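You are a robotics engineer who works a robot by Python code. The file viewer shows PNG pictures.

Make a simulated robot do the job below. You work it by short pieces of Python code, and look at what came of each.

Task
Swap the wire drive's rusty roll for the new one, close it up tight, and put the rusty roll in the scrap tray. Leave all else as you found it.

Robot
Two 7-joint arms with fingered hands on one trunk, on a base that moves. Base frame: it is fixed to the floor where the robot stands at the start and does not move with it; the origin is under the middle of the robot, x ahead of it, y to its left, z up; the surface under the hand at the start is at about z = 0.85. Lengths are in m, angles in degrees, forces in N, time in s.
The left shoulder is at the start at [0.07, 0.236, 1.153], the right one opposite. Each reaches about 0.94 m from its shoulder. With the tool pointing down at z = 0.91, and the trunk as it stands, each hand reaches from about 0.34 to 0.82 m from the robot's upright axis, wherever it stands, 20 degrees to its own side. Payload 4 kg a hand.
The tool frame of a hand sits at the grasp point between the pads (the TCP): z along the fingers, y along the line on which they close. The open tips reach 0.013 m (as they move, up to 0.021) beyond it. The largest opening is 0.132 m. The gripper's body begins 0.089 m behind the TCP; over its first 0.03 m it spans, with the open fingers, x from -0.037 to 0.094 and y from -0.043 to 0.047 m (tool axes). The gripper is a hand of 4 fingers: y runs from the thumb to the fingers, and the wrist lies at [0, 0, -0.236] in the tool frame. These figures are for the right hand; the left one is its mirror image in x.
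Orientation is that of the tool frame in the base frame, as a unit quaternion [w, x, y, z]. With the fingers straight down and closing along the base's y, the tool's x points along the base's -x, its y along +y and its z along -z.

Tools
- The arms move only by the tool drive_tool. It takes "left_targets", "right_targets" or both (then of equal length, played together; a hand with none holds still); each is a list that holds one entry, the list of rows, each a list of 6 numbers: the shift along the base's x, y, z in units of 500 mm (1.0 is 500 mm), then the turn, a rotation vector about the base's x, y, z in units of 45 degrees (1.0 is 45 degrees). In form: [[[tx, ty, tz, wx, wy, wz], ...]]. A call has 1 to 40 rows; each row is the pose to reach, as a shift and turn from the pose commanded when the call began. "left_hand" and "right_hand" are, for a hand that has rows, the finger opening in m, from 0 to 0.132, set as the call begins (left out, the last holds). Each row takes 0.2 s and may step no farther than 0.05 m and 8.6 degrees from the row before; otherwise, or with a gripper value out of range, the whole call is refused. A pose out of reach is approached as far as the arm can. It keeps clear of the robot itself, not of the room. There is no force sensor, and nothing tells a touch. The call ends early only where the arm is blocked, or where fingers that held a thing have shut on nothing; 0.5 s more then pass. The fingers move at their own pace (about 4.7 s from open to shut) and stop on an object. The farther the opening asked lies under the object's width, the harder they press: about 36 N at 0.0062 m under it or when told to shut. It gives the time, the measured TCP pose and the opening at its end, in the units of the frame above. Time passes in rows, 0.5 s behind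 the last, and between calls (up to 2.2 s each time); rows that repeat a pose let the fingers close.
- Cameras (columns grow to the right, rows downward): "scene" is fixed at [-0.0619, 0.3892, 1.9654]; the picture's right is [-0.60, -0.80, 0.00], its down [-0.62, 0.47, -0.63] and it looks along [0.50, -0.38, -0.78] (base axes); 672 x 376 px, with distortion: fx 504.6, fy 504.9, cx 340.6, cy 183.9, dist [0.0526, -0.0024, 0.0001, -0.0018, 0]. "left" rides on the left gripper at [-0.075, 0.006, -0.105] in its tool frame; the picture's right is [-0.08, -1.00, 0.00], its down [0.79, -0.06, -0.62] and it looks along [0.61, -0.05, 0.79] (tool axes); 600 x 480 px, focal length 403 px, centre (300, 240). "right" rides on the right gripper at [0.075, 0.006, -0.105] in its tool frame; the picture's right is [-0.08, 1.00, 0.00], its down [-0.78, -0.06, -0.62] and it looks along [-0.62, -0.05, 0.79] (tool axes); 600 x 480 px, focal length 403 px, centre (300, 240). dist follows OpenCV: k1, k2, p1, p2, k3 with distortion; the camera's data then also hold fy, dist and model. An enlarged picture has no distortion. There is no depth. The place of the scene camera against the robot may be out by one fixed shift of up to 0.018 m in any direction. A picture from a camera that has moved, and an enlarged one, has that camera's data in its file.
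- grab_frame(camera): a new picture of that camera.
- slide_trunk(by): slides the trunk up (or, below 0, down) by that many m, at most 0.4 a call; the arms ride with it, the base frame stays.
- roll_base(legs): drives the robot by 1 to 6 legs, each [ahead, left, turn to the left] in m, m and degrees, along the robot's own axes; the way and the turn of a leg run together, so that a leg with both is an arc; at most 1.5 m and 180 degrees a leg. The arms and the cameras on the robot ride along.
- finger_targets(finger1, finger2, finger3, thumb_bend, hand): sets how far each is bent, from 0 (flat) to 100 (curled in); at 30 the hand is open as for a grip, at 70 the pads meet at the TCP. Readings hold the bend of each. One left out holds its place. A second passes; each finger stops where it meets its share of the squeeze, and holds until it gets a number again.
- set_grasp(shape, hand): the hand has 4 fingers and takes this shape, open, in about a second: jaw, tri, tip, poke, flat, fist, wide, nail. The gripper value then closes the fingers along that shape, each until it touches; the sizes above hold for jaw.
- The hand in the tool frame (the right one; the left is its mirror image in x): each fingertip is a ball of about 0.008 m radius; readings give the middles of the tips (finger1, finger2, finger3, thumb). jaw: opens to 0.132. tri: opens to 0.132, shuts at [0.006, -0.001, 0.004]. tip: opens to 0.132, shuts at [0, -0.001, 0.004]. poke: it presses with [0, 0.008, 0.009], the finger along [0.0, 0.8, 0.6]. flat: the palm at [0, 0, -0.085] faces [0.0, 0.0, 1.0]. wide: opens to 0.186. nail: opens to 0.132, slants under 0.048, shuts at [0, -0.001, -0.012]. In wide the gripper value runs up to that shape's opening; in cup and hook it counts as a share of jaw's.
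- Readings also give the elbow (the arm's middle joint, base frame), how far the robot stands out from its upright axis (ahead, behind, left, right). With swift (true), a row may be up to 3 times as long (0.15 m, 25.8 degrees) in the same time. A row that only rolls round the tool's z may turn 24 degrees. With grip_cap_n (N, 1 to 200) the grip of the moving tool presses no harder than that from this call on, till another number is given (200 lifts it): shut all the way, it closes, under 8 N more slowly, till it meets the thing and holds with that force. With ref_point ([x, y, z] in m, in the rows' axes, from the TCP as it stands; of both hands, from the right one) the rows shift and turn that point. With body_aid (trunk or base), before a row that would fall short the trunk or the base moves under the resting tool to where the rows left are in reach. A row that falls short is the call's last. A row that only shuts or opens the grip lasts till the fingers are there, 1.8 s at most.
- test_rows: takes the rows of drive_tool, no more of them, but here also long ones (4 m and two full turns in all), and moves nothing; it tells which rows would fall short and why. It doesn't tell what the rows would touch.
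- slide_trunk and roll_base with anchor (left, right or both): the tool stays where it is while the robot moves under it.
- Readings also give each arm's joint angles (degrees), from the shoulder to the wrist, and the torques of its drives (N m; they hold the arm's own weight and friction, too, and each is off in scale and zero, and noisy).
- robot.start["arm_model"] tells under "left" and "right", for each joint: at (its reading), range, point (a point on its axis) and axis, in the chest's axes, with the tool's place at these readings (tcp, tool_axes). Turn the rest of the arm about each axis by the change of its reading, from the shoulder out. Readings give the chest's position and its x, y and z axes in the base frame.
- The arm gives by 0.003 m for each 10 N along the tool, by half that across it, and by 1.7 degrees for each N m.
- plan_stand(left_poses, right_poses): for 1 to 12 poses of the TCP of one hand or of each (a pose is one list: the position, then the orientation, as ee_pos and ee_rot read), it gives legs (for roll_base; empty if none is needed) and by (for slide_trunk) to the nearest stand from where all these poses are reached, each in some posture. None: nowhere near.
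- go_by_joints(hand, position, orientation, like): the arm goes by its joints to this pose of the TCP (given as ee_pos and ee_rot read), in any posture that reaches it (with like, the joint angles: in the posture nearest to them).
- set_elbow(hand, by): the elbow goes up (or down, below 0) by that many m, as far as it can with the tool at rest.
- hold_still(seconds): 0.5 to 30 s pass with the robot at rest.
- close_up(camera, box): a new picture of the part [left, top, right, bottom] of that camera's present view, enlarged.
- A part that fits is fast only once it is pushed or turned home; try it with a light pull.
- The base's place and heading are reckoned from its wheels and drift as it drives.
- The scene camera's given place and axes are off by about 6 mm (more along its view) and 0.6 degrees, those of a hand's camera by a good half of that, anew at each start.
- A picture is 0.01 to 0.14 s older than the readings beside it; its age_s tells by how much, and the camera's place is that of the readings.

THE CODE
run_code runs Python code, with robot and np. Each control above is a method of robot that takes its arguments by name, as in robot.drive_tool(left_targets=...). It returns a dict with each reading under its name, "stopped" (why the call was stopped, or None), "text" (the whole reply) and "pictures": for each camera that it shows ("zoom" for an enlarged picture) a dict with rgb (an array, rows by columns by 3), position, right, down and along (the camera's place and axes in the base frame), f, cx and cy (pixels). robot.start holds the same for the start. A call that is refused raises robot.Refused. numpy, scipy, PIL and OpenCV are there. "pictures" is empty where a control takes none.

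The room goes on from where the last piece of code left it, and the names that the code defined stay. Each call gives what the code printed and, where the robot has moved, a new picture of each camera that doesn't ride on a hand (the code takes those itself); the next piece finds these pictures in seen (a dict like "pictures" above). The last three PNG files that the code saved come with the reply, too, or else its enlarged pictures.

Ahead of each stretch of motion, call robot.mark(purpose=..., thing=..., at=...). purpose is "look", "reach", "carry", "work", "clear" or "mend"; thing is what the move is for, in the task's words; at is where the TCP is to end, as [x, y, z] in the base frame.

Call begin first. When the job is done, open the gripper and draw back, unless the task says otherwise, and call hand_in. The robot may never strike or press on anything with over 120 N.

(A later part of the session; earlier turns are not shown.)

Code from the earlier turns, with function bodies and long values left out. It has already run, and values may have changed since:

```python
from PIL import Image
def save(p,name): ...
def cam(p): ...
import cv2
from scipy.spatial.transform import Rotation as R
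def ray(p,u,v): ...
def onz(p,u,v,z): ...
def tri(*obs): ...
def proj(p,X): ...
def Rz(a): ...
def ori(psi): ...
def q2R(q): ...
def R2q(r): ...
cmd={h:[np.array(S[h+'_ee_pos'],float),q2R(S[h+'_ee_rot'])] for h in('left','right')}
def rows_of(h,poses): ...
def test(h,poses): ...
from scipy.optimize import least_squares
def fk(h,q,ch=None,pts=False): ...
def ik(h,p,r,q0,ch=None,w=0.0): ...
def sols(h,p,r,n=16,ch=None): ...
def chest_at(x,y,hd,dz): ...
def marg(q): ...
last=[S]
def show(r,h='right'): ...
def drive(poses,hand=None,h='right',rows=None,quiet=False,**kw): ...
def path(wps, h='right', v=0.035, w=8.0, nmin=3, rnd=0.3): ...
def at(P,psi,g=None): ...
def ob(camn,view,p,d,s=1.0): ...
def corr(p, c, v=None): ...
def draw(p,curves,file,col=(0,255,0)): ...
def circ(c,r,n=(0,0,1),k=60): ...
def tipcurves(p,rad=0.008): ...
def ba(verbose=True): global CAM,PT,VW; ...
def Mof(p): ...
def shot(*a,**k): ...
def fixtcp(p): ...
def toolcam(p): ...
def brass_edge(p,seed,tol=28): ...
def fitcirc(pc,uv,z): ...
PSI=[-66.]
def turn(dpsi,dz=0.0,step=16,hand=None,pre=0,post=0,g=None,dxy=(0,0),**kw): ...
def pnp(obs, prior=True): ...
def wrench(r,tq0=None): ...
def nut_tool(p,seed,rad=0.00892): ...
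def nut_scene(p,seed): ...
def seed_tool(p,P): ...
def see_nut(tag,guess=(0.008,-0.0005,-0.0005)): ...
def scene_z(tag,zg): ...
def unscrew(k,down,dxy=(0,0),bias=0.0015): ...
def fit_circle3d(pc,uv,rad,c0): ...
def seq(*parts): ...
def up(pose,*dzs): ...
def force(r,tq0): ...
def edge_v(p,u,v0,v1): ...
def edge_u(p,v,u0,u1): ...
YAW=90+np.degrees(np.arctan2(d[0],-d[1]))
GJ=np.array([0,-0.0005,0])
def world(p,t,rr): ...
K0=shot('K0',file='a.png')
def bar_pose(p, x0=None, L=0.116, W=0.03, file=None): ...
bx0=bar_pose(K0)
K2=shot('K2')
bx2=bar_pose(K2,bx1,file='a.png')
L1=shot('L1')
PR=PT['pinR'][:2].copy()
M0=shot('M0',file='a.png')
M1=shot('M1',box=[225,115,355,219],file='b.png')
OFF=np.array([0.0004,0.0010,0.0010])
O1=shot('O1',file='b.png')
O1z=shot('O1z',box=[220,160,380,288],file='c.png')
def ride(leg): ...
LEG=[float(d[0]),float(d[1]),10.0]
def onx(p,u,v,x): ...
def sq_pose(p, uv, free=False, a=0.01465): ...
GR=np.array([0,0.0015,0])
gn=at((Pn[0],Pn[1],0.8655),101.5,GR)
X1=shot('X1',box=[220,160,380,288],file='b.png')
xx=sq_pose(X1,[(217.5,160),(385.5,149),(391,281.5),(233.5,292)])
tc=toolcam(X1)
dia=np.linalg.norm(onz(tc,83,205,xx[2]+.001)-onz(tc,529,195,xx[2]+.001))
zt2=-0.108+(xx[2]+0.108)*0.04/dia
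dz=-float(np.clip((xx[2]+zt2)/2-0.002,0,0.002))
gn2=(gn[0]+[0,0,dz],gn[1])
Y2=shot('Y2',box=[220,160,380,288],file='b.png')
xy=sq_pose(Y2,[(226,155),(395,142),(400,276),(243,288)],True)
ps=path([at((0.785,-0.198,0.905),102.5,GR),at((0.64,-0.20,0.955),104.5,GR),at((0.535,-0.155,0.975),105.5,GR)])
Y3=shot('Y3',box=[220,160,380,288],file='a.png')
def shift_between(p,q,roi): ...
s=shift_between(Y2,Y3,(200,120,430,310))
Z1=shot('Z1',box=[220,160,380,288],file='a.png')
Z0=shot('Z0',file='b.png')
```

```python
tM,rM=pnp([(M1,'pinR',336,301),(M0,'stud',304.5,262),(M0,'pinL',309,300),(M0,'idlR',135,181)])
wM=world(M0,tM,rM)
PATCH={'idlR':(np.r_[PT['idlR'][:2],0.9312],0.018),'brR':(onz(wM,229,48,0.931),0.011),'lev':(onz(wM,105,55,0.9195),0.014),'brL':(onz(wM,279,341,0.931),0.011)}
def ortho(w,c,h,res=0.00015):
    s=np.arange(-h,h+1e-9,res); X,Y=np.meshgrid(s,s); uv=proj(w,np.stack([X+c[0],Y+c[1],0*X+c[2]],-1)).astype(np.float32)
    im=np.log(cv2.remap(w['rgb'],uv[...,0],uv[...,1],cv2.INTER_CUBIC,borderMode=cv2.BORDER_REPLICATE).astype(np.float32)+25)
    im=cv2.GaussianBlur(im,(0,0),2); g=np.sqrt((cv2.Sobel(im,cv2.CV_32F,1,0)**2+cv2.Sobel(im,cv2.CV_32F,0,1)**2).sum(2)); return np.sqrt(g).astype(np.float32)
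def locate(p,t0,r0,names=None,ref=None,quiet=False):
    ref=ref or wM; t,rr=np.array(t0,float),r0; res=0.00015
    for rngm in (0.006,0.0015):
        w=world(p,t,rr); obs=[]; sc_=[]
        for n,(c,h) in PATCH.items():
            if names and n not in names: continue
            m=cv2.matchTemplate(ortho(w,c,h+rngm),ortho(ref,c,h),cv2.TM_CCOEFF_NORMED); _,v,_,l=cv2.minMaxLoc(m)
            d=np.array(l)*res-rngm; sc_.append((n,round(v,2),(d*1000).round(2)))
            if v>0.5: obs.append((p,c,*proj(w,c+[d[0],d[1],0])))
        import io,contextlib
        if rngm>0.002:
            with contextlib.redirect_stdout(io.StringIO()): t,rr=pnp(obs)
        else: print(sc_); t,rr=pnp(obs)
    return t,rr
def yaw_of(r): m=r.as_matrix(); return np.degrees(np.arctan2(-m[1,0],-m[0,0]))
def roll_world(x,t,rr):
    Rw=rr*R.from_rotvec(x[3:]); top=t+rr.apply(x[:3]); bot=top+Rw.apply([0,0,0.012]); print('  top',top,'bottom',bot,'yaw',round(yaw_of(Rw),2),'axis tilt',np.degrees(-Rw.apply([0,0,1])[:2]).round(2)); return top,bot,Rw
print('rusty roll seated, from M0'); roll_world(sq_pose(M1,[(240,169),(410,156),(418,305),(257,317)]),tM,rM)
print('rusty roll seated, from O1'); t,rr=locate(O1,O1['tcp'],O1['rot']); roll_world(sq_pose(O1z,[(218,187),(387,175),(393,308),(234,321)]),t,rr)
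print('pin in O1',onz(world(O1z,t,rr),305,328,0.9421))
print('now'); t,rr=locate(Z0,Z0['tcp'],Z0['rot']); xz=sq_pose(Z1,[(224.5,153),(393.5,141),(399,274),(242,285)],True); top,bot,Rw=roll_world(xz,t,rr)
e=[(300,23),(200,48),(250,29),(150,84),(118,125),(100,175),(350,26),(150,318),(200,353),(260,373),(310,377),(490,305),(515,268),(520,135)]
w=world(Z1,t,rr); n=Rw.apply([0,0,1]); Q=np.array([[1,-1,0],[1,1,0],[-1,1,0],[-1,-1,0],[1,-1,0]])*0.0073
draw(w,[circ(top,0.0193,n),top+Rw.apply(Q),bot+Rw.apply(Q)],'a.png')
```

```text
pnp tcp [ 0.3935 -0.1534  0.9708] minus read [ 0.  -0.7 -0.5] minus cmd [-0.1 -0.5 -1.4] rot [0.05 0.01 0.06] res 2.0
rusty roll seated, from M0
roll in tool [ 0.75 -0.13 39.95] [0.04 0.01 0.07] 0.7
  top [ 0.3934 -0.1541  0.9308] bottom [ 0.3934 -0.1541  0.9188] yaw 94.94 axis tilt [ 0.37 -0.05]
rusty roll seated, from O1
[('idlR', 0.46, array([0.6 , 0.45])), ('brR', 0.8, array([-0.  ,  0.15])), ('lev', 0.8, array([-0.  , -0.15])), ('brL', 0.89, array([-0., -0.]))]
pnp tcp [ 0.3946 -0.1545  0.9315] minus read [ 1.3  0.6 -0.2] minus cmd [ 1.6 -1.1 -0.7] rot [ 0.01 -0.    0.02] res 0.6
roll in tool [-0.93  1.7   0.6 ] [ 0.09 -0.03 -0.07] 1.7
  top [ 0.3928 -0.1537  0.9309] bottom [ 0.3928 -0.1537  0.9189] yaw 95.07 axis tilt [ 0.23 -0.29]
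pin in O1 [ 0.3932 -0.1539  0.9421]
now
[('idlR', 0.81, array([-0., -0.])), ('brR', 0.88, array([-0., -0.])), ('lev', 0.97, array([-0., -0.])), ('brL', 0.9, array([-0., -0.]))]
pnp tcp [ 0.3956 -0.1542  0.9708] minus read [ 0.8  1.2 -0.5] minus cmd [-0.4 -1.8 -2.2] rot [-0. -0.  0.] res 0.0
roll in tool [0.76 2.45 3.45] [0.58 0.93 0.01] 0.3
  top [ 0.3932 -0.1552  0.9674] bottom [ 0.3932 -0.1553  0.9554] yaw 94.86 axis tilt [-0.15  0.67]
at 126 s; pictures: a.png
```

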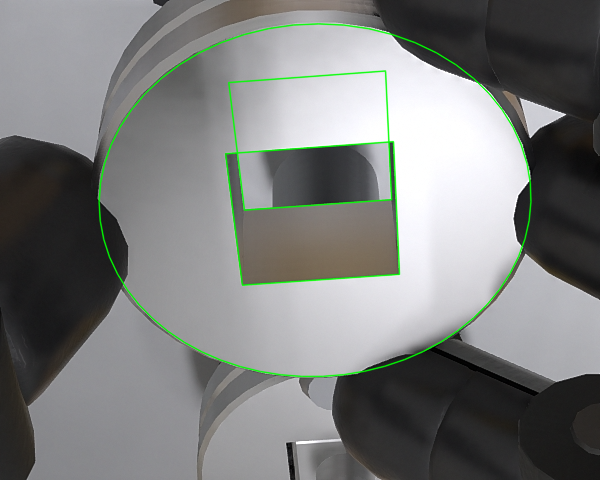

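```python
SH=np.array([0.3931,-0.1539])
p1=(cmd['right'][0]+np.r_[SH-bot[:2],0.9322-bot[2]],Rz(0.15)*cmd['right'][1])
r=drive(up(p1,0.021,0.015,0.008,0.003,0))
Z2=shot('Z2',file='b.png'); Z3=shot('Z3',box=[220,160,380,288])
t,rr=locate(Z2,Z2['tcp'],Z2['rot']); top,bot,Rw=roll_world(xz,t,rr)
w=world(Z3,t,rr); draw(w,[top+Rw.apply(Q),circ([*SH,0.9421],0.0028)],'a.png'); tqa=np.array(r['right_joint torques'])
```

```text
t 127.4 stop None pos [0.3947, -0.1535, 0.9481] err mm [-1.2 -2.5 -1.7] rot err [ 0.45  0.67 -0.26] gap 0.0247
   q [-19.1, 133.7, 23.3, 134.7, -57.2, 26.7, -6.4] tq [10.1, 8.77, 4.47, -3.65, 0.08, -0.15, -0.06]
   tips [[0.0229, 0.0175, 0.0048], [-0.0006, 0.0278, 0.0053], [-0.0236, 0.0115, 0.0035], [0.0002, -0.0224, 0.0042]] [65.0, 58.0, 69.0, 62.0]
[('idlR', 0.73, array([0.15, 0.15])), ('brR', 0.9, array([-0., -0.])), ('lev', 0.93, array([-0.15, -0.  ])), ('brL', 0.91, array([ 0.3, -0. ]))]
pnp tcp [ 0.3945 -0.1524  0.9482] minus read [-0.2  1.1  0.1] minus cmd [-1.3 -1.4 -1.6] rot [-0.01 -0.    0.04] res 0.5
  top [ 0.3921 -0.1534  0.9448] bottom [ 0.3921 -0.1535  0.9328] yaw 95.4 axis tilt [-0.03  0.53]
at 127 s; pictures: scene, b.png, a.png
```

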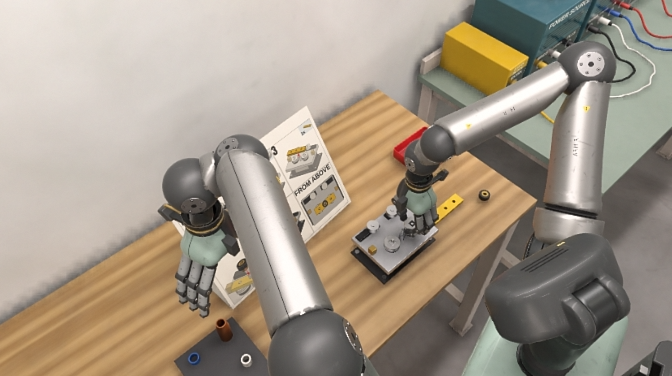

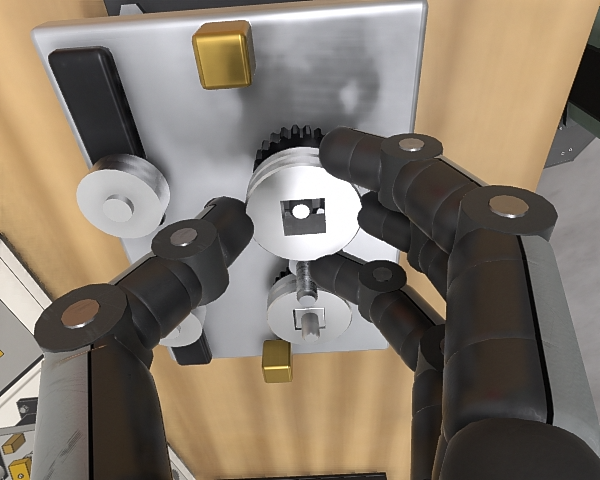

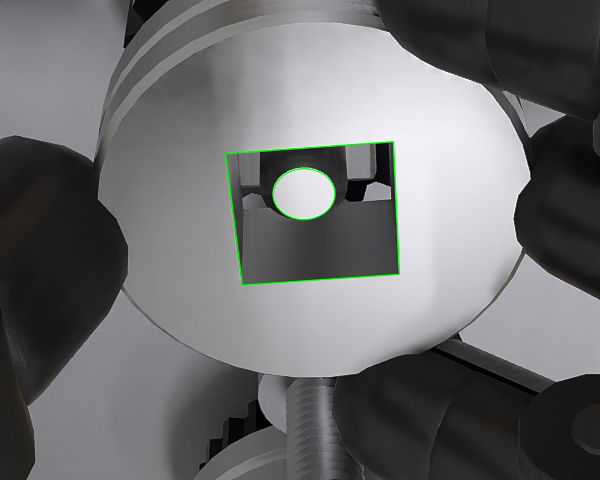

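```python
p2=(cmd['right'][0]+np.r_[SH-bot[:2],0.9258-bot[2]],Rz(-0.3)*cmd['right'][1])
r=drive(up(p2,0.0062,0.0052,0.004,0.0027,0.0013,0)); print(force(r,tqa))
Z4=shot('Z4',file='b.png'); Z5=shot('Z5',box=[220,160,380,288])
t,rr=locate(Z4,Z4['tcp'],Z4['rot']); top,bot,Rw=roll_world(xz,t,rr)
w=world(Z5,t,rr); draw(w,[top+Rw.apply(Q),circ([*SH,0.9421],0.0028)],'a.png')
```

```text
t 128.8 stop None pos [0.3957, -0.1539, 0.9407] err mm [-1.1 -2.5 -2.1] rot err [ 0.29  0.66 -0.44] gap 0.0247
   q [-20.2, 133.6, 23.1, 134.6, -56.8, 25.8, -6.1] tq [10.2, 7.62, 4.08, -2.96, 0.24, -0.36, -0.01]
   tips [[0.0229, 0.0175, 0.0048], [-0.0006, 0.0278, 0.0053], [-0.0236, 0.0115, 0.0035], [0.0002, -0.0224, 0.0042]] [65.0, 58.0, 69.0, 62.0]
[ 0.6  0.6 -2.7]
[('idlR', 0.63, array([0.45, 0.15])), ('brR', 0.86, array([-0.15, -0.  ])), ('lev', 0.91, array([-0.15, -0.  ])), ('brL', 0.91, array([ 0.15, -0.3 ]))]
pnp tcp [ 0.3956 -0.1525  0.9418] minus read [-0.1  1.4  1.1] minus cmd [-1.2 -1.1 -1.1] rot [0.   0.   0.05] res 1.1
  top [ 0.3932 -0.1534  0.9383] bottom [ 0.3932 -0.1536  0.9263] yaw 94.92 axis tilt [0.02 0.57]
at 129 s; pictures: scene, b.png, a.png
```

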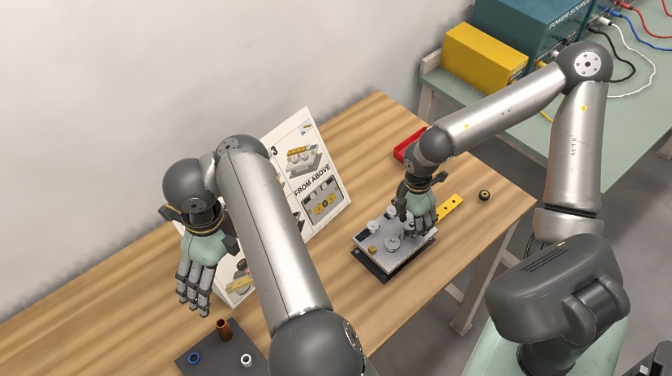

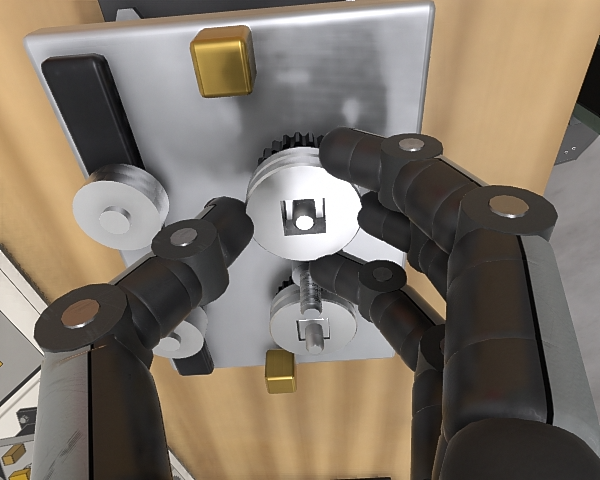

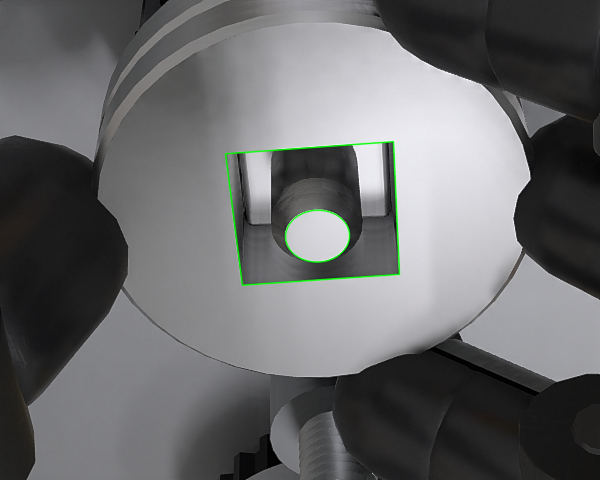

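```python
robot.mark(purpose='work',thing="the new roll (push it home on its shaft)",at=[0.396,-0.152,0.934])
r=robot.finger_targets(finger3=63,hand='right'); last[0]=r; show(r)
p3=(cmd['right'][0]+[0,-0.0002,-0.0087],cmd['right'][1])
r=drive(up(p3,0.007,0.0045,0.002,0.0008,0)); print(force(r,tqa))
Z6=shot('Z6',file='b.png'); Z7=shot('Z7',box=[220,160,380,288])
t,rr=locate(Z6,Z6['tcp'],Z6['rot']); top,bot,Rw=roll_world(xz,t,rr)
w=world(Z7,t,rr); draw(w,[top+Rw.apply(Q),circ([*SH,0.9421],0.0028)],'a.png')
```

```text
t 129.7 stop None pos [0.3948, -0.154, 0.9418] err mm [-2.  -2.6 -1. ] rot err [ 0.29  0.66 -0.44] gap 0.0316
   q [-20.2, 133.6, 23.0, 134.6, -56.8, 25.6, -6.0] tq [10.11, 8.67, 4.94, -3.14, 0.32, -0.07, -0.02]
   tips [[0.0229, 0.0175, 0.0048], [0.0002, 0.0278, 0.0045], [-0.0231, 0.018, 0.0039], [0.0002, -0.0224, 0.0042]] [65.0, 58.0, 64.0, 62.0]
t 130.9 stop None pos [0.396, -0.1539, 0.9341] err mm [-0.8 -2.3 -0. ] rot err [ 0.29  0.66 -0.44] gap 0.0315
   q [-21.3, 133.5, 22.8, 134.7, -56.3, 24.4, -6.0] tq [9.41, 8.49, 4.1, -3.22, 0.11, -0.21, -0.06]
   tips [[0.0229, 0.0175, 0.0048], [-0.0005, 0.0293, 0.0042], [-0.0225, 0.0199, 0.0041], [0.0002, -0.0224, 0.0042]] [65.0, 58.0, 63.0, 62.0]
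[ 0.2  0.1 -2.5]
[('idlR', 0.54, array([0.6 , 0.15])), ('brR', 0.84, array([-0.15, -0.  ])), ('lev', 0.85, array([-0.3 , -0.15])), ('brL', 0.92, array([-0. , -0.3]))]
pnp tcp [ 0.3959 -0.1527  0.9341] minus read [-0.1  1.2 -0. ] minus cmd [-1.  -1.1 -0.1] rot [-0.   -0.    0.07] res 1.7
  top [ 0.3935 -0.1537  0.9307] bottom [ 0.3935 -0.1538  0.9187] yaw 94.94 axis tilt [0.   0.57]
at 131 s; pictures: scene, b.png, a.png
```

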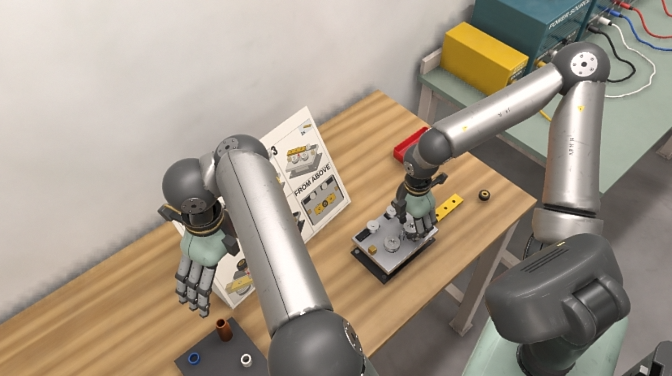

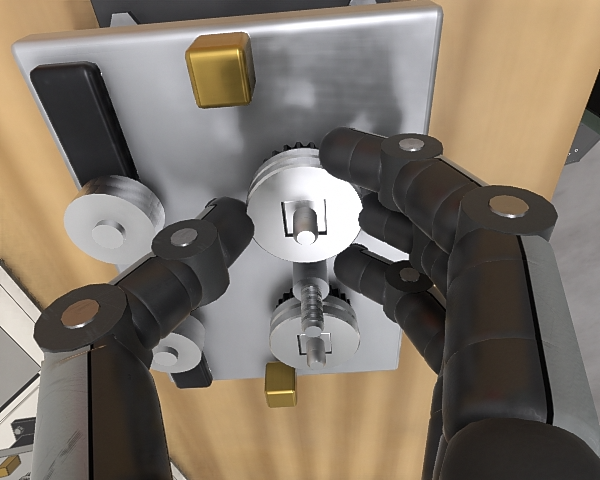

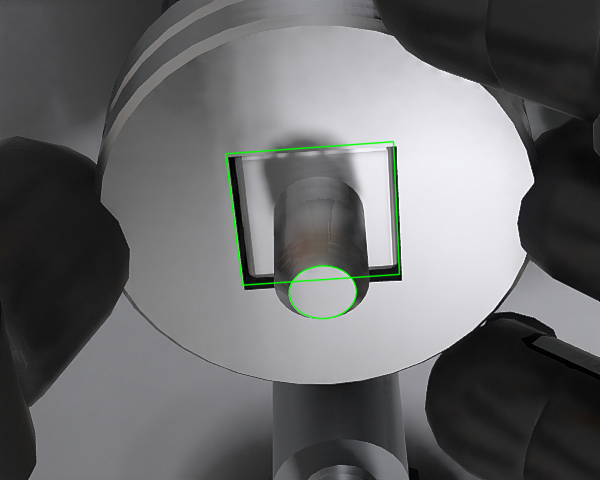

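```python
robot.mark(purpose='clear',thing="the new roll",at=[0.396,-0.16,0.97])
r=drive([p3],hand=0.048,quiet=True)
robot.mark(purpose='reach',thing="the wire drive's yellow bar",at=[0.413,-0.304,0.864])
pre=at((0.413,-0.304,0.888),YAW+0.3,GJ)
ps=seq(up(p3,0.005,0.016),([at((0.397,-0.17,0.972),YAW+0.3,GJ),at((0.411,-0.29,0.965),YAW+0.3,GJ),pre],{'v':0.03}))
r=drive(ps); PSI[0]=YAW+0.3
b0=shot('b0'); bx=bar_pose(b0,[0,0,0.029,0,0,0],file='a.png')
Ms2=shot('Ms2',camera='scene',box=[378,210,428,254]); draw(corr(Ms2,CAM['s']),[circ([*PR,z],0.02) for z in (0.931,)],'b.png')
```

```text
t 135.4 stop None pos [0.41, -0.3076, 0.8867] err mm [-2.5 -3.6 -1.3] rot err [ 0.29  0.66 -0.59] gap 0.0471
   q [0.1, 118.4, -11.4, 128.1, -63.5, 16.1, -36.2] tq [6.24, 14.62, 5.55, -1.89, 0.01, -0.1, -0.01]
   tips [[0.0229, 0.0319, 0.0052], [0.0002, 0.0318, 0.0059], [-0.0229, 0.0309, 0.0058], [0.0002, -0.0338, 0.0041]] [55.0, 55.0, 56.0, 56.0]
bar in tool [ 3.3 -1.3 25.3] [ 0.2   0.34 -0.14] res 0.14
at 135 s; pictures: scene, a.png, b.png
```

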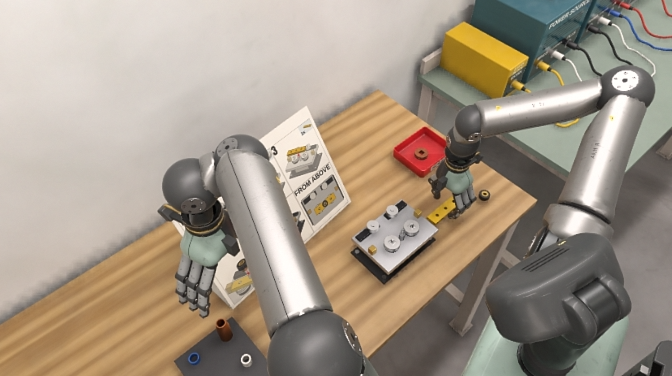

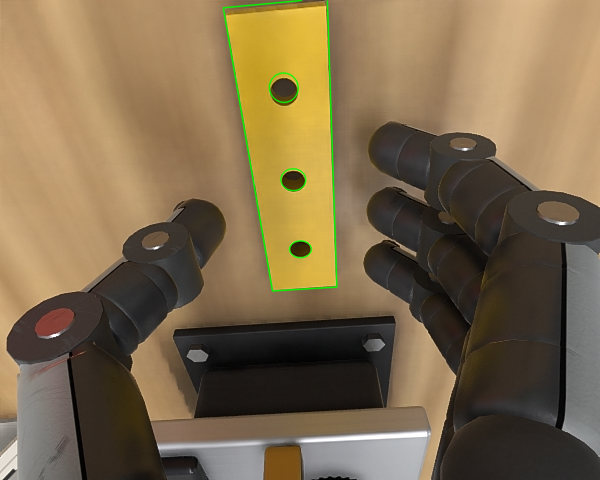

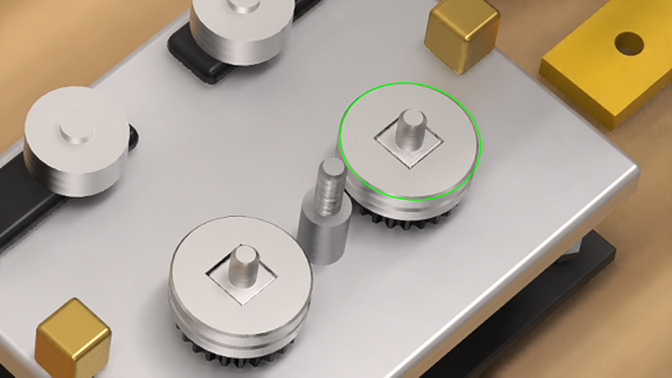

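```python
def bar_pose(p,x0,L=0.116,W=0.030,file=None,rh=0.0046):
    pc=toolcam(p); im=cv2.GaussianBlur(p['rgb'],(3,3),0).astype(np.float32); Y=((im[...,0]+im[...,1])/2-im[...,2])
    x=np.array(x0,float)
    Cn=np.array([[L/2,-W/2,0],[L/2,W/2,0],[-L/2,W/2,0],[-L/2,-W/2,0]])
    pts=[];nr=[]
    for s in np.linspace(-0.055,0.055,30): pts+=[[s,W/2,0],[s,-W/2,0]]; nr+=[[0,1,0],[0,-1,0]]
    for s in np.linspace(-0.006,0.013,10): pts+=[[-L/2,s,0]]; nr+=[[-1,0,0]]
    for c in (-.034,0,.034):
        for a in np.linspace(-0.9,0.9,9): pts+=[[c+rh*np.cos(a),rh*np.sin(a),0]]; nr+=[[-np.cos(a),-np.sin(a),0]]
    pts=np.array(pts);nr=np.array(nr,float);tg=np.cross(nr,[0,0,1])
    T=lambda x,P: R.from_rotvec(x[3:]).apply(P)+x[:3]
    for rng_ in (8,4,2.5):
        uv=proj(pc,T(x,pts)); tt=proj(pc,T(x,pts+tg*1e-3))-uv; n=np.c_[tt[:,1],-tt[:,0]]; n/=np.linalg.norm(n,axis=1)[:,None]
        n*=np.sign(((proj(pc,T(x,pts+nr*1e-3))-uv)*n).sum(1))[:,None]
        s=np.arange(-rng_,rng_+.01,0.25); g=uv[:,None]+s[None,:,None]*n[:,None]
        v=cv2.remap(Y,g[...,0].astype(np.float32),g[...,1].astype(np.float32),cv2.INTER_LINEAR); d=-np.gradient(v,axis=1)
        d=np.clip(d-0.6*d.max(1,keepdims=True),0,None)+1e-12; e=uv+((d*s).sum(1)/d.sum(1))[:,None]*n
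        so=least_squares(lambda x:((proj(pc,T(x,pts))-e)*n).sum(1),x,x_scale=[.001]*3+[.02]*3,loss='cauchy',f_scale=0.5); x=so.x
    print('bar in tool',(x[:3]*1000).round(1),np.degrees(x[3:]).round(2),'res',np.median(np.abs(so.fun)).round(2))
    if file: draw(pc,[T(x,Cn[[0,1,2,3,0]])]+[T(x,circ([a,0,0],rh)) for a in (-.034,0,.034)],file)
    return x
k0=bar_pose(K0,bx0); t,rr=locate(K0,K0['tcp'],K0['rot'],names=['idlR','lev']); t,rr=pnp([(K0,'pinR',287,134),(K0,'pinL',304,303),(K0,'stud',298,250),(K0,'idlR',68,139)]); print('seated bar top',t+rr.apply(k0[:3]),yaw_of(rr*R.from_rotvec(k0[3:])))
bar_pose(K2,bx2); bar_pose(L1,[0,0.002,0.004,0,0,0])
bx=bar_pose(b0,[0.002,-0.001,0.028,0,0,0],file='a.png')
```

```text
bar in tool [-1.8 -0.2  0.7] [ 0.64  0.09 -0.09] res 0.16
[('idlR', 0.63, array([-0.  , -0.15])), ('lev', 0.25, array([-0.45,  1.5 ]))]
pnp tcp [ 0.39   -0.1223  0.9415] minus read [-0.   0.5  0.7] minus cmd [-0.6 -3.3 -0. ] rot [ 0. -0.  0.] res 0.0
pnp tcp [ 0.3902 -0.1214  0.9401] minus read [ 0.2  1.4 -0.7] minus cmd [-0.3 -2.4 -1.4] rot [ 0.   -0.01  0.06] res 1.0
seated bar top [ 0.3902 -0.1196  0.9394] 95.08472614197048
bar in tool [-1.  -0.9  0.3] [ 1.58 -0.36  0.07] res 0.16
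bar in tool [-0.6  2.1  4.8] [ 0.58  0.33 -0.19] res 0.08
bar in tool [ 0.9 -1.5 28.1] [ 0.65  0.58 -0.14] res 0.06
at 135 s; pictures: a.png
```

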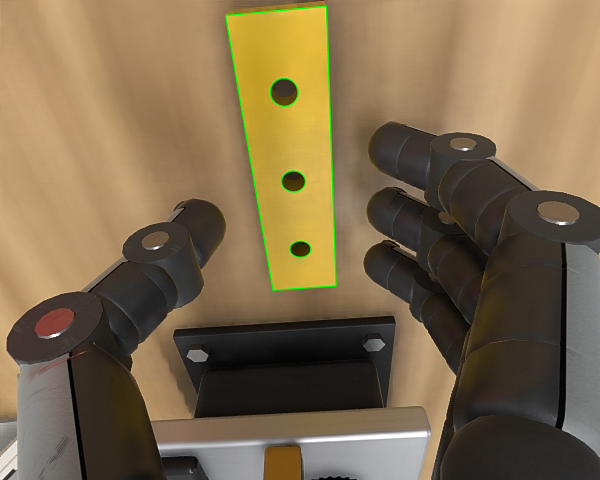

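```python
gb2=(cmd['right'][0]+cmd['right'][1].apply([0.0009,-0.001,0.0238]),cmd['right'][1])
r=drive(up(gb2,0.021,0.014,0.007,0.002,0),hand=0.040)
r=drive([gb2]*4,hand=0.015,grip_cap_n=15)
b1=shot('b1'); bx=bar_pose(b1,[0,-0.0005,0.0048,0,0,0],file='a.png')
robot.mark(purpose='carry',thing="the wire drive's yellow bar",at=[0.39,-0.12,0.945])
r=drive(up(gb2,0.003,0.009,0.017,0.026))
b2=shot('b2'); bx=bar_pose(b2,bx,file='b.png')
```

```text
t 136.9 stop None pos [0.4109, -0.3065, 0.8649] err mm [-2.7 -1.7  0.7] rot err [ 0.29  0.66 -0.59] gap 0.0383
   q [-3.4, 116.5, -11.2, 127.3, -62.2, 12.9, -36.6] tq [5.73, 14.16, 4.17, -1.78, -0.1, -0.35, -0.08]
   tips [[0.0232, 0.0276, 0.0056], [-0.0001, 0.0282, 0.0054], [-0.0232, 0.0284, 0.0063], [-0.0002, -0.0289, 0.0047]] [58.0, 58.0, 58.0, 58.0]
t 138.4 stop None pos [0.412, -0.3069, 0.8634] err mm [-1.6 -2.1 -0.8] rot err [ 0.39  0.42 -0.75] gap 0.0267
   q [-3.2, 116.5, -11.3, 127.4, -62.1, 12.7, -36.6] tq [4.85, 13.67, 4.15, -0.86, -0.28, 0.23, -0.02]
   tips [[0.0234, 0.0203, 0.005], [-0.0006, 0.0198, 0.0043], [-0.023, 0.0196, 0.0044], [0.0001, -0.0234, 0.003]] [63.0, 63.0, 63.0, 61.0]
bar in tool [ 0.9 -2.1  5.7] [0.24 0.44 1.1 ] res 0.13
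t 139.6 stop stopped in row 4 (right hand): the held thing left the tool; the commanded pose is now the measured one pos [0.4112, -0.3081, 0.8886] err mm [-2.4 -3.3 -1.6] rot err [ 0.3   0.5  -0.59] gap 0.014
   q [0.5, 118.5, -11.5, 127.8, -63.7, 16.5, -36.6] tq [6.21, 14.74, 5.47, -2.29, -0.07, -0.09, -0.03]
   tips [[0.0235, 0.0113, 0.0032], [0.0003, 0.0111, 0.0024], [-0.0228, 0.009, 0.0029], [0.0003, -0.0068, -0.0008]] [69.0, 69.0, 70.0, 68.0]
time: 139.6
left_ee_pos: [0.4164, 0.2996, 1.1819]
left_ee_rot: [-0.001, -0.172, 0.985, 0.0]
left_finger_gap: 0.1318
left_shape: jaw
left_bend: [30.0, 30.0, 30.0, 30.0]
left_fingertips: [[-0.0235, 0.0732, 0.0056], [-0.0004, 0.0741, 0.0047], [0.0226, 0.0743, 0.0054], [0.0003, -0.0763, 0.0045]]
left_joint angles: [147.5, 2.0, -138.3, 68.3, -83.5, 67.5, -136.7]
left_joint torques: [16.81, 2.05, 3.01, -8.16, -0.06, -0.01, -0.04]
left_elbow: [0.1121, 0.3071, 1.4327]
right_ee_pos: [0.4112, -0.3081, 0.8886]
right_ee_rot: [0.001, 0.737, -0.676, -0.005]
right_finger_gap: 0.014
right_shape: jaw
right_bend: [69.0, 69.0, 70.0, 68.0]
right_fingertips: [[0.0235, 0.0113, 0.0032], [0.0003, 0.0111, 0.0024], [-0.0228, 0.009, 0.0029], [0.0003, -0.0068, -0.0008]]
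right_joint angles: [0.5, 118.5, -11.5, 127.8, -63.7, 16.5, -36.6]
right_joint torques: [6.21, 14.74, 5.47, -2.29, -0.07, -0.09, -0.03]
right_elbow: [0.2067, -0.479, 1.3125]
right joints allow a turn about the tool's z of: [210.0, -140.0]
trunk travel left (down, up): [-0.631, 0.309]
robot x, y, heading: [-0.0711, -0.0022, 19.8]
stands out: [0.661, 0.288, 0.306, 0.629]
chest position: [-0.0679, -0.0002, 1.1531]
chest axes: [[0.9411, 0.3382, -0.0026], [-0.3382, 0.9411, 0.0015], [0.0029, -0.0005, 1.0]]
stopped in row 4 (right hand): the held thing left the tool; the commanded pose is now the measured one
bar in tool [-1.6 -3.   8.4] [2.39 2.35 0.97] res 0.57
at 140 s; pictures: scene, a.png, b.png
```

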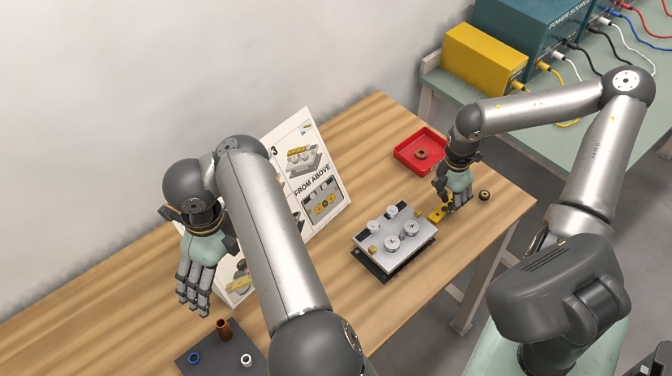

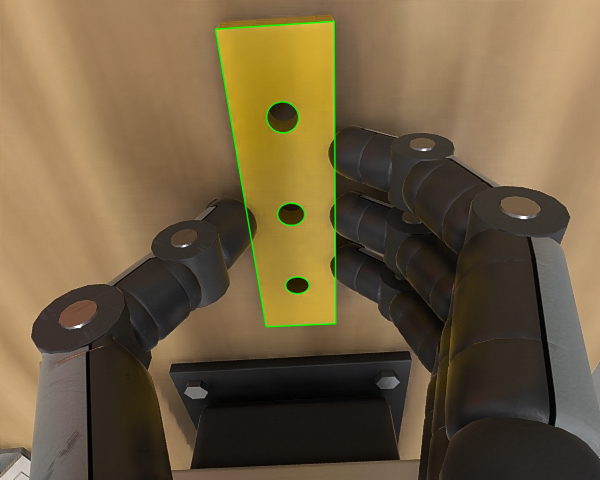

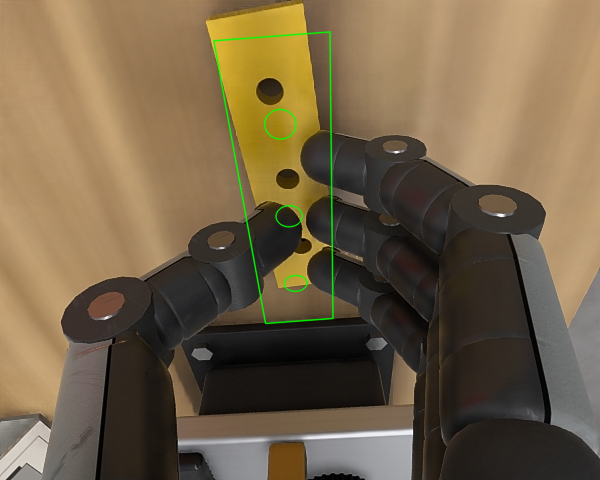

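```python
cmd['right']=[np.array([0.4134,-0.3052,0.8893]),ori(YAW+0.3)]
robot.mark(purpose='mend',thing="the wire drive's yellow bar",at=[0.414,-0.305,0.853])
r=robot.set_grasp(shape='nail',hand='right'); last[0]=r; show(r)
b3=shot('b3'); bx=bar_pose(b3,[0.0,-0.004,0.030,0,0,np.radians(-7)],file='a.png')
```

```text
t 140.5 stop None pos [0.4114, -0.3083, 0.8882] err mm [-2.  -3.1 -1.1] rot err [ 0.29  0.66 -0.59] gap 0.1318
   q [0.4, 118.5, -11.5, 127.8, -63.7, 16.5, -36.6] tq [6.14, 14.32, 5.43, -2.09, -0.01, -0.15, -0.04]
   tips [[0.0236, 0.0926, -0.0045], [-0.0001, 0.0718, 0.0067], [-0.023, 0.0934, -0.0044], [0.0006, -0.0705, 0.0065]] [11.0, 31.0, 10.0, 32.0]
bar in tool [ 0.9 -3.7 29.8] [ 0.61  0.65 -4.59] res 0.07
at 140 s; pictures: scene, a.png
```

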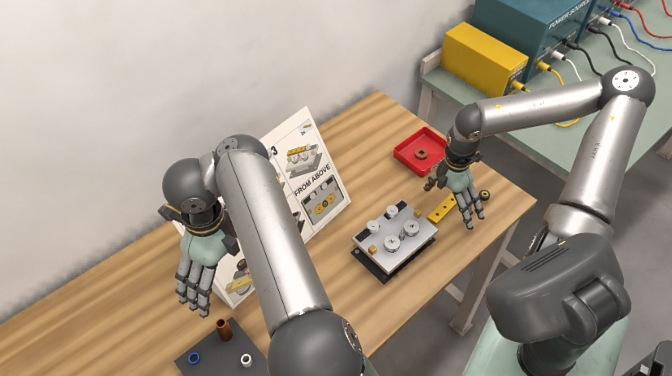

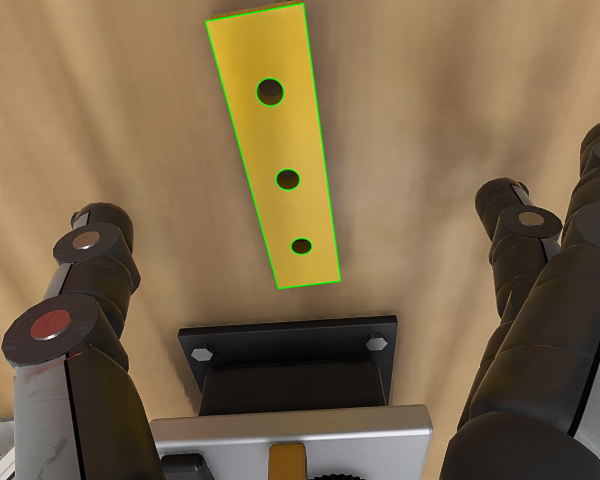

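```python
pa_=(cmd['right'][0]+cmd['right'][1].apply([bx[0],bx[1]+0.001,0.010]),cmd['right'][1]*R.from_rotvec(bx[3:]))
r=drive(path([pa_],nmin=14),hand=0.041); PSI[0]=yaw_of(pa_[1])
b4=shot('b4'); bx=bar_pose(b4,[0.0,-0.001,0.020,0,0,0],file='a.png')
p=shot('b4z',box=[150,130,450,370]); Image.fromarray((255*(p['rgb']/255.)**0.6).astype(np.uint8)).save('b.png')
p=shot('b4s',camera='scene',box=[420,170,490,235],file='c.png')
```

```text
t 143.6 stop None pos [0.4148, -0.3091, 0.8788] err mm [-1.4 -3.2 -0.5] rot err [ 0.14  0.9  -0.8 ] gap 0.0407
   q [-1.8, 118.2, -11.1, 127.6, -62.9, 14.5, -40.8] tq [7.27, 14.11, 5.08, -2.08, 0.09, -0.2, -0.09]
   tips [[0.0229, 0.1008, -0.0116], [-0.0002, 0.0274, -0.0108], [-0.0227, 0.1019, -0.0107], [0.0008, -0.0305, -0.0124]] [1.0, 62.0, 1.0, 43.0]
bar in tool [-0.4 -1.2 20.1] [ 0.49 -0.08 -0.17] res 0.07
at 144 s; pictures: scene, a.png, b.png, c.png
```

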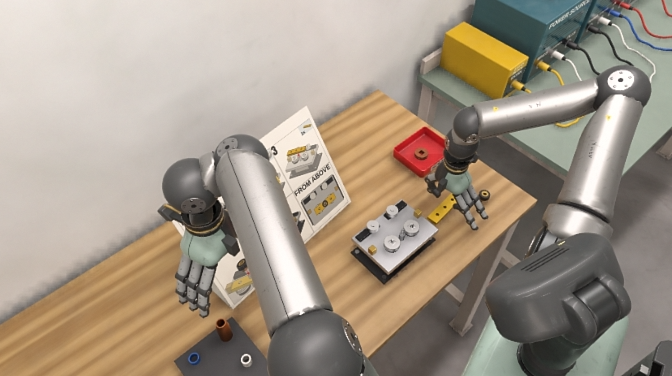

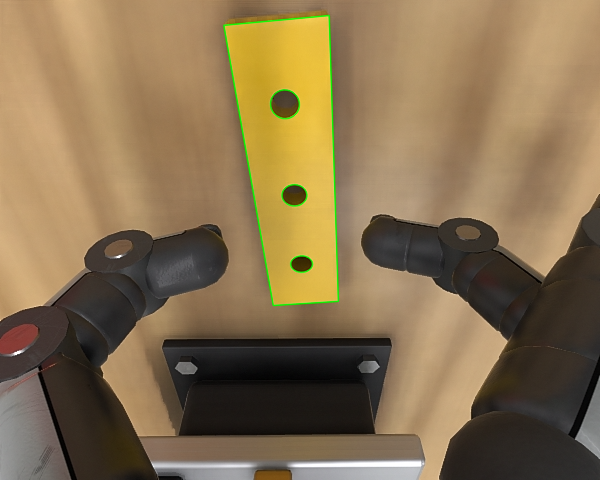

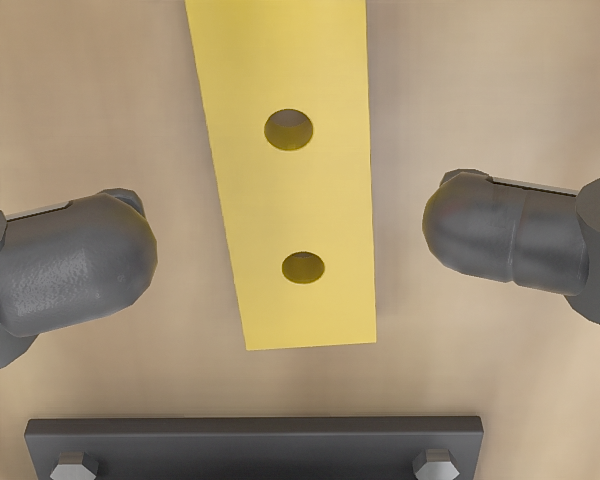

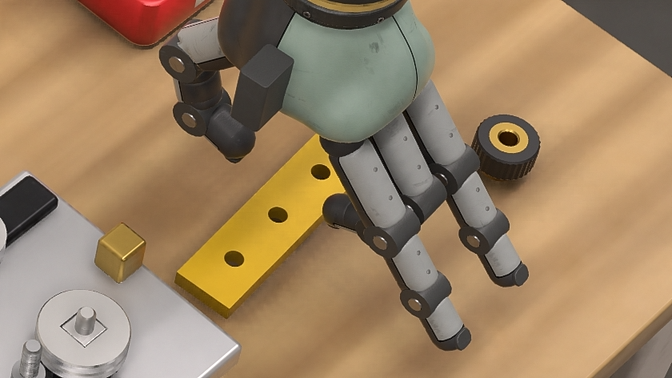

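```python
for nm,box,f in (('nt',[165,210,245,274],'a.png'),('nf',[345,200,425,264],'b.png')):
    p=shot(nm,box=box); pc=toolcam(p); pc['rgb']=(255*np.clip(p['rgb']/160.,0,1)**0.6).astype(np.uint8)
    i=3 if nm=='nt' else 1; c=p['tips'][i].copy(); c[0]=0; s=1 if i==3 else -1
    cv=[circ(c,0.009 if i==3 else 0.008,c-pc['position'])]
    for dz in (0.008,0.010,0.012,0.014): cv.append(np.array([c+[0,0,dz],c+[0,s*0.008,dz]]))
    for dy in (0.0,0.004,0.008): cv.append(np.array([c+[0,s*dy,0.008],c+[0,s*dy,0.014]]))
    draw(pc,cv,f)
p=shot('nts',camera='scene',box=[420,180,455,205]); pc=corr(p,CAM['s']); pc['rgb']=(255*(p['rgb']/255.)**0.6).astype(np.uint8); draw(pc,[],'c.png')
```

```text
at 144 s; pictures: a.png, b.png, c.png
```

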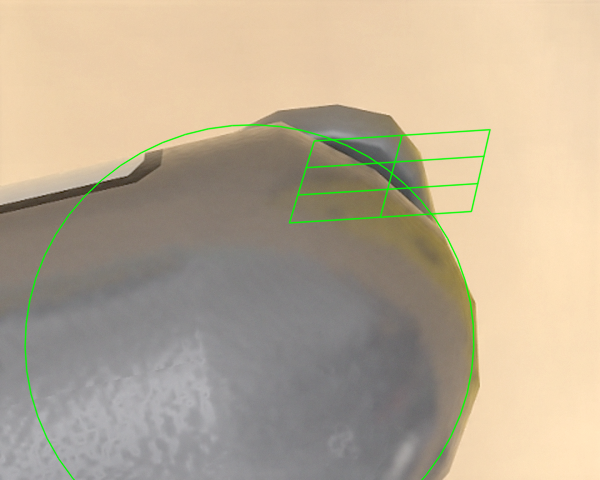

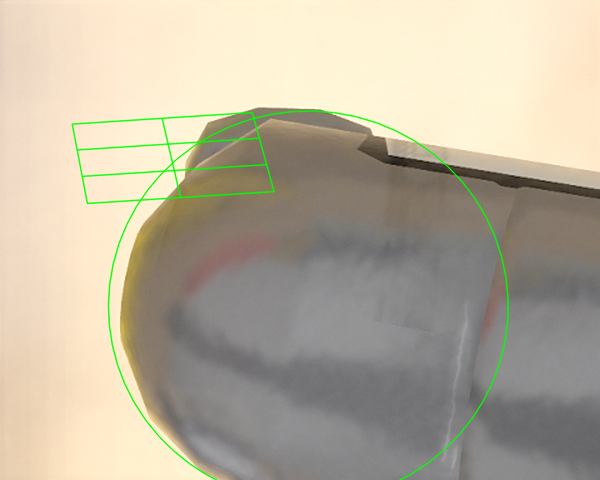

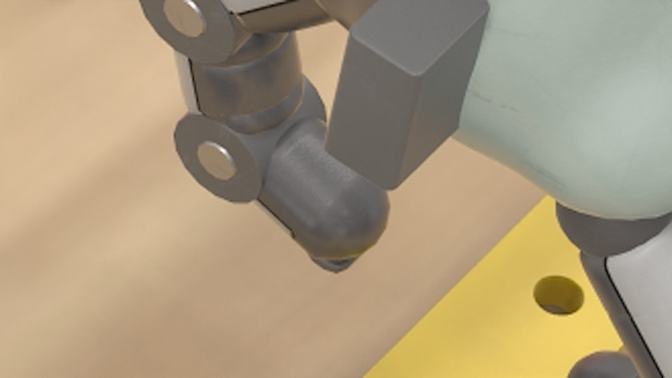

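```python
p=shot('b4h',box=[254,165,334,229]); pc=toolcam(p); Tb=lambda P:R.from_rotvec(bx[3:]).apply(P)+bx[:3]
pc['rgb']=(255*(p['rgb']/255.)**0.6).astype(np.uint8)
draw(pc,[Tb(circ([0,0,d],0.0046)) for d in (0,0.008,0.010)],'a.png')
tc=toolcam(b4); print('nail shape joints',onx(tc,118,248,0.011),onx(tc,467,232,0.011),b4['tips'])
tc=toolcam(b1); print('jaw joints',onx(tc,181,238,0.011),onx(tc,424,144,0.034),b1['tips'])
tc=toolcam(b3); print('nail open joints',onx(tc,85,238,0.011),onx(tc,532,218,0.011),b3['tips'])
```

```text
nail shape joints [ 0.011  -0.0493 -0.0204] [ 0.011   0.0461 -0.0229] [[ 0.0229  0.1008 -0.0116]
 [-0.0002  0.0274 -0.0108]
 [-0.0227  0.1019 -0.0107]
 [ 0.0008 -0.0305 -0.0124]]
jaw joints [ 0.011  -0.032  -0.0175] [ 0.034   0.0339 -0.0165] [[ 0.0234  0.0203  0.005 ]
 [-0.0006  0.0198  0.0043]
 [-0.023   0.0196  0.0044]
 [ 0.0001 -0.0234  0.003 ]]
nail open joints [ 0.011  -0.0613 -0.0146] [ 0.011   0.0649 -0.0185] [[ 0.0236  0.0926 -0.0045]
 [-0.0001  0.0718  0.0067]
 [-0.023   0.0934 -0.0044]
 [ 0.0006 -0.0705  0.0065]]
at 144 s; pictures: a.png
```

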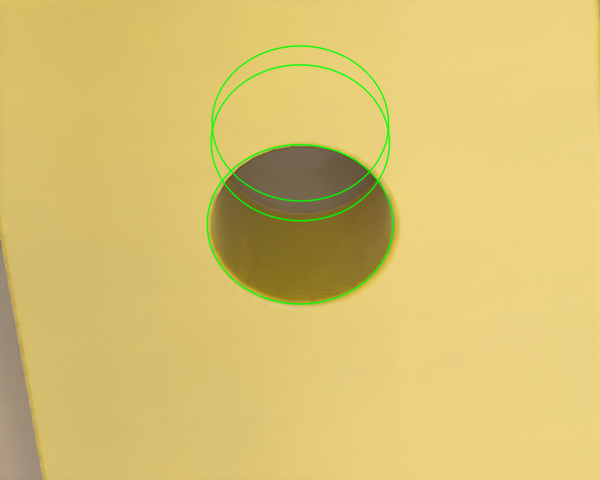

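```python
tqa=np.array(last[0]['right_joint torques'])
gb3=(cmd['right'][0]+cmd['right'][1].apply([bx[0],bx[1]+0.001,0.0320]),cmd['right'][1]*R.from_rotvec(np.radians([-0.8,0,-0.17])))
r=drive(up(gb3,0.028,0.019,0.010,0.004,0.001,0)); print(force(r,tqa))
b5=shot('b5'); bx=bar_pose(b5,[0.0,-0.001,-0.0105,0.02,0,0])
r=drive([gb3]*2,hand=0.010,grip_cap_n=12); print(force(r,tqa))
b6=shot('b6'); bx=bar_pose(b6,bx,file='a.png')
p=shot('b6z',box=[190,160,400,328]); Image.fromarray((255*(p['rgb']/255.)**0.6).astype(np.uint8)).save('b.png')
```

```text
t 144.9 stop None pos [0.4139, -0.3087, 0.8483] err mm [-2.8 -3.   1. ] rot err [ 0.23  0.6  -0.64] gap 0.0408
   q [-7.7, 115.8, -9.8, 126.4, -61.2, 10.4, -41.4] tq [7.59, 14.72, 5.01, -0.92, -0.01, -0.11, 0.0]
   tips [[0.0229, 0.1008, -0.0116], [-0.0002, 0.0274, -0.0108], [-0.0227, 0.1019, -0.0107], [0.0008, -0.0305, -0.0124]] [1.0, 62.0, 1.0, 43.0]
[-0.8  0.1  1.2]
bar in tool [ -0.9   0.2 -10.7] [ 0.67 -0.35  0.16] res 0.07
t 146.4 stop None pos [0.4141, -0.3093, 0.8492] err mm [-2.6 -3.6  1.9] rot err [ 0.17  1.24 -0.65] gap 0.0242
   q [-8.5, 116.0, -9.0, 126.0, -61.5, 11.2, -41.5] tq [7.01, 14.09, 5.43, -2.22, 0.77, -0.85, -0.01]
   tips [[0.0227, 0.0931, -0.0045], [-0.0001, 0.0187, -0.0109], [-0.0232, 0.0952, -0.0059], [0.0006, -0.024, -0.0135]] [9.0, 70.0, 9.0, 50.0]
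[ 3.2  0.5 -3.5]
bar in tool [ -0.6  -2.5 -11.4] [-1.39 -0.31  0.04] res 0.08
at 146 s; pictures: scene, a.png, b.png
```

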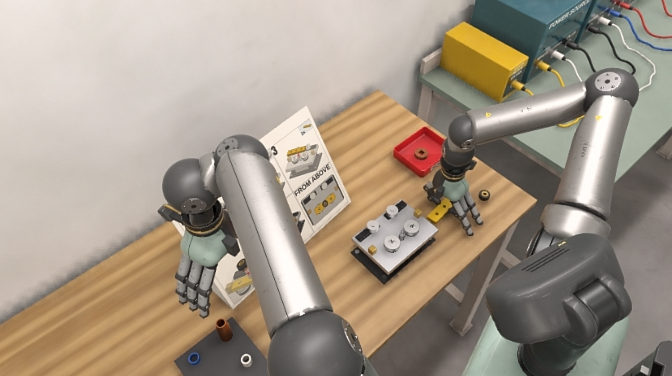

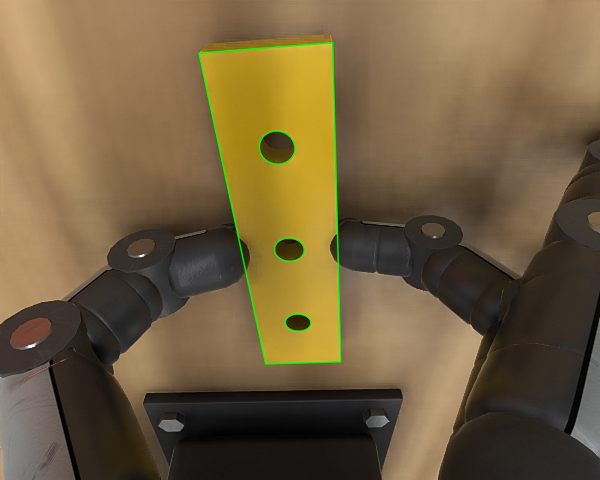

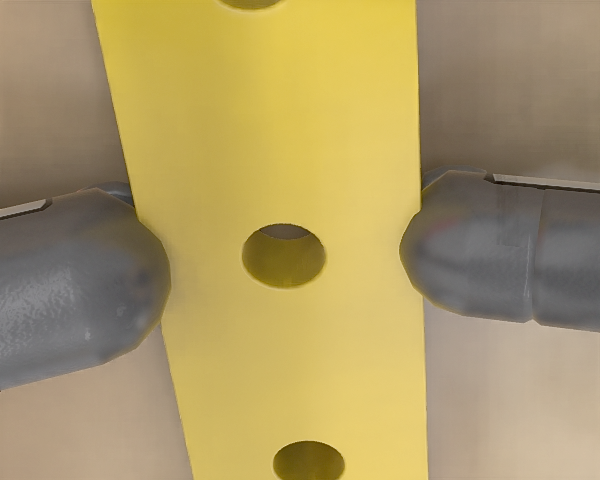

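```python
def tilt_about(pose,piv,rv,dz=0):
    r1=pose[1]*R.from_rotvec(np.radians(rv)); return (pose[0]+pose[1].apply(piv)-r1.apply(piv)+[0,0,dz],r1)
piv=np.array([0,0.0187,-0.002])
gb4=tilt_about(gb3,piv,[-3,0,0],-0.001)
r=drive([tilt_about(gb3,piv,[-3*s,0,0],-0.001*s) for s in (0.2,0.6,1,1)],hand=0.010,grip_cap_n=3); print(force(r,tqa))
b7=shot('b7'); bx=bar_pose(b7,bx)
r=drive([gb4]*2,hand=0.010,grip_cap_n=11); print(force(r,tqa))
b8=shot('b8'); bx=bar_pose(b8,bx,file='a.png')
p=shot('b8z',box=[190,160,400,328]); Image.fromarray((255*(p['rgb']/255.)**0.6).astype(np.uint8)).save('b.png')
```

```text
t 147.7 stop None pos [0.415, -0.3081, 0.8471] err mm [-1.5 -2.3  1.8] rot err [ 0.29  1.02 -0.55] gap 0.0256
   q [-13.6, 117.1, -5.0, 123.5, -62.2, 14.3, -41.9] tq [6.92, 12.28, 3.96, -0.85, 0.39, -0.37, -0.09]
   tips [[0.0231, 0.092, -0.0024], [-0.0002, 0.02, -0.0111], [-0.0232, 0.0902, -0.0019], [0.0, -0.0226, -0.0147]] [11.0, 68.0, 15.0, 50.0]
[ 0.4  0.6 -5.7]
bar in tool [ -0.7  -1.6 -11.4] [ 2.92 -0.22  0.1 ] res 0.08
t 148.4 stop None pos [0.4151, -0.308, 0.8472] err mm [-1.4 -2.2  1.9] rot err [ 0.23  0.77 -0.47] gap 0.0243
   q [-13.3, 117.0, -5.2, 123.6, -62.1, 14.1, -41.9] tq [5.84, 12.9, 4.4, -1.06, 0.4, -0.17, -0.07]
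   tips [[0.0231, 0.092, -0.0024], [-0.0006, 0.0186, -0.0115], [-0.0229, 0.0891, -0.0027], [0.0001, -0.0231, -0.013]] [12.0, 69.0, 15.0, 50.0]
[-0.1  1.  -5. ]
bar in tool [ -0.7  -1.6 -11.6] [ 2.48 -0.18  0.03] res 0.08
at 148 s; pictures: scene, a.png, b.png
```

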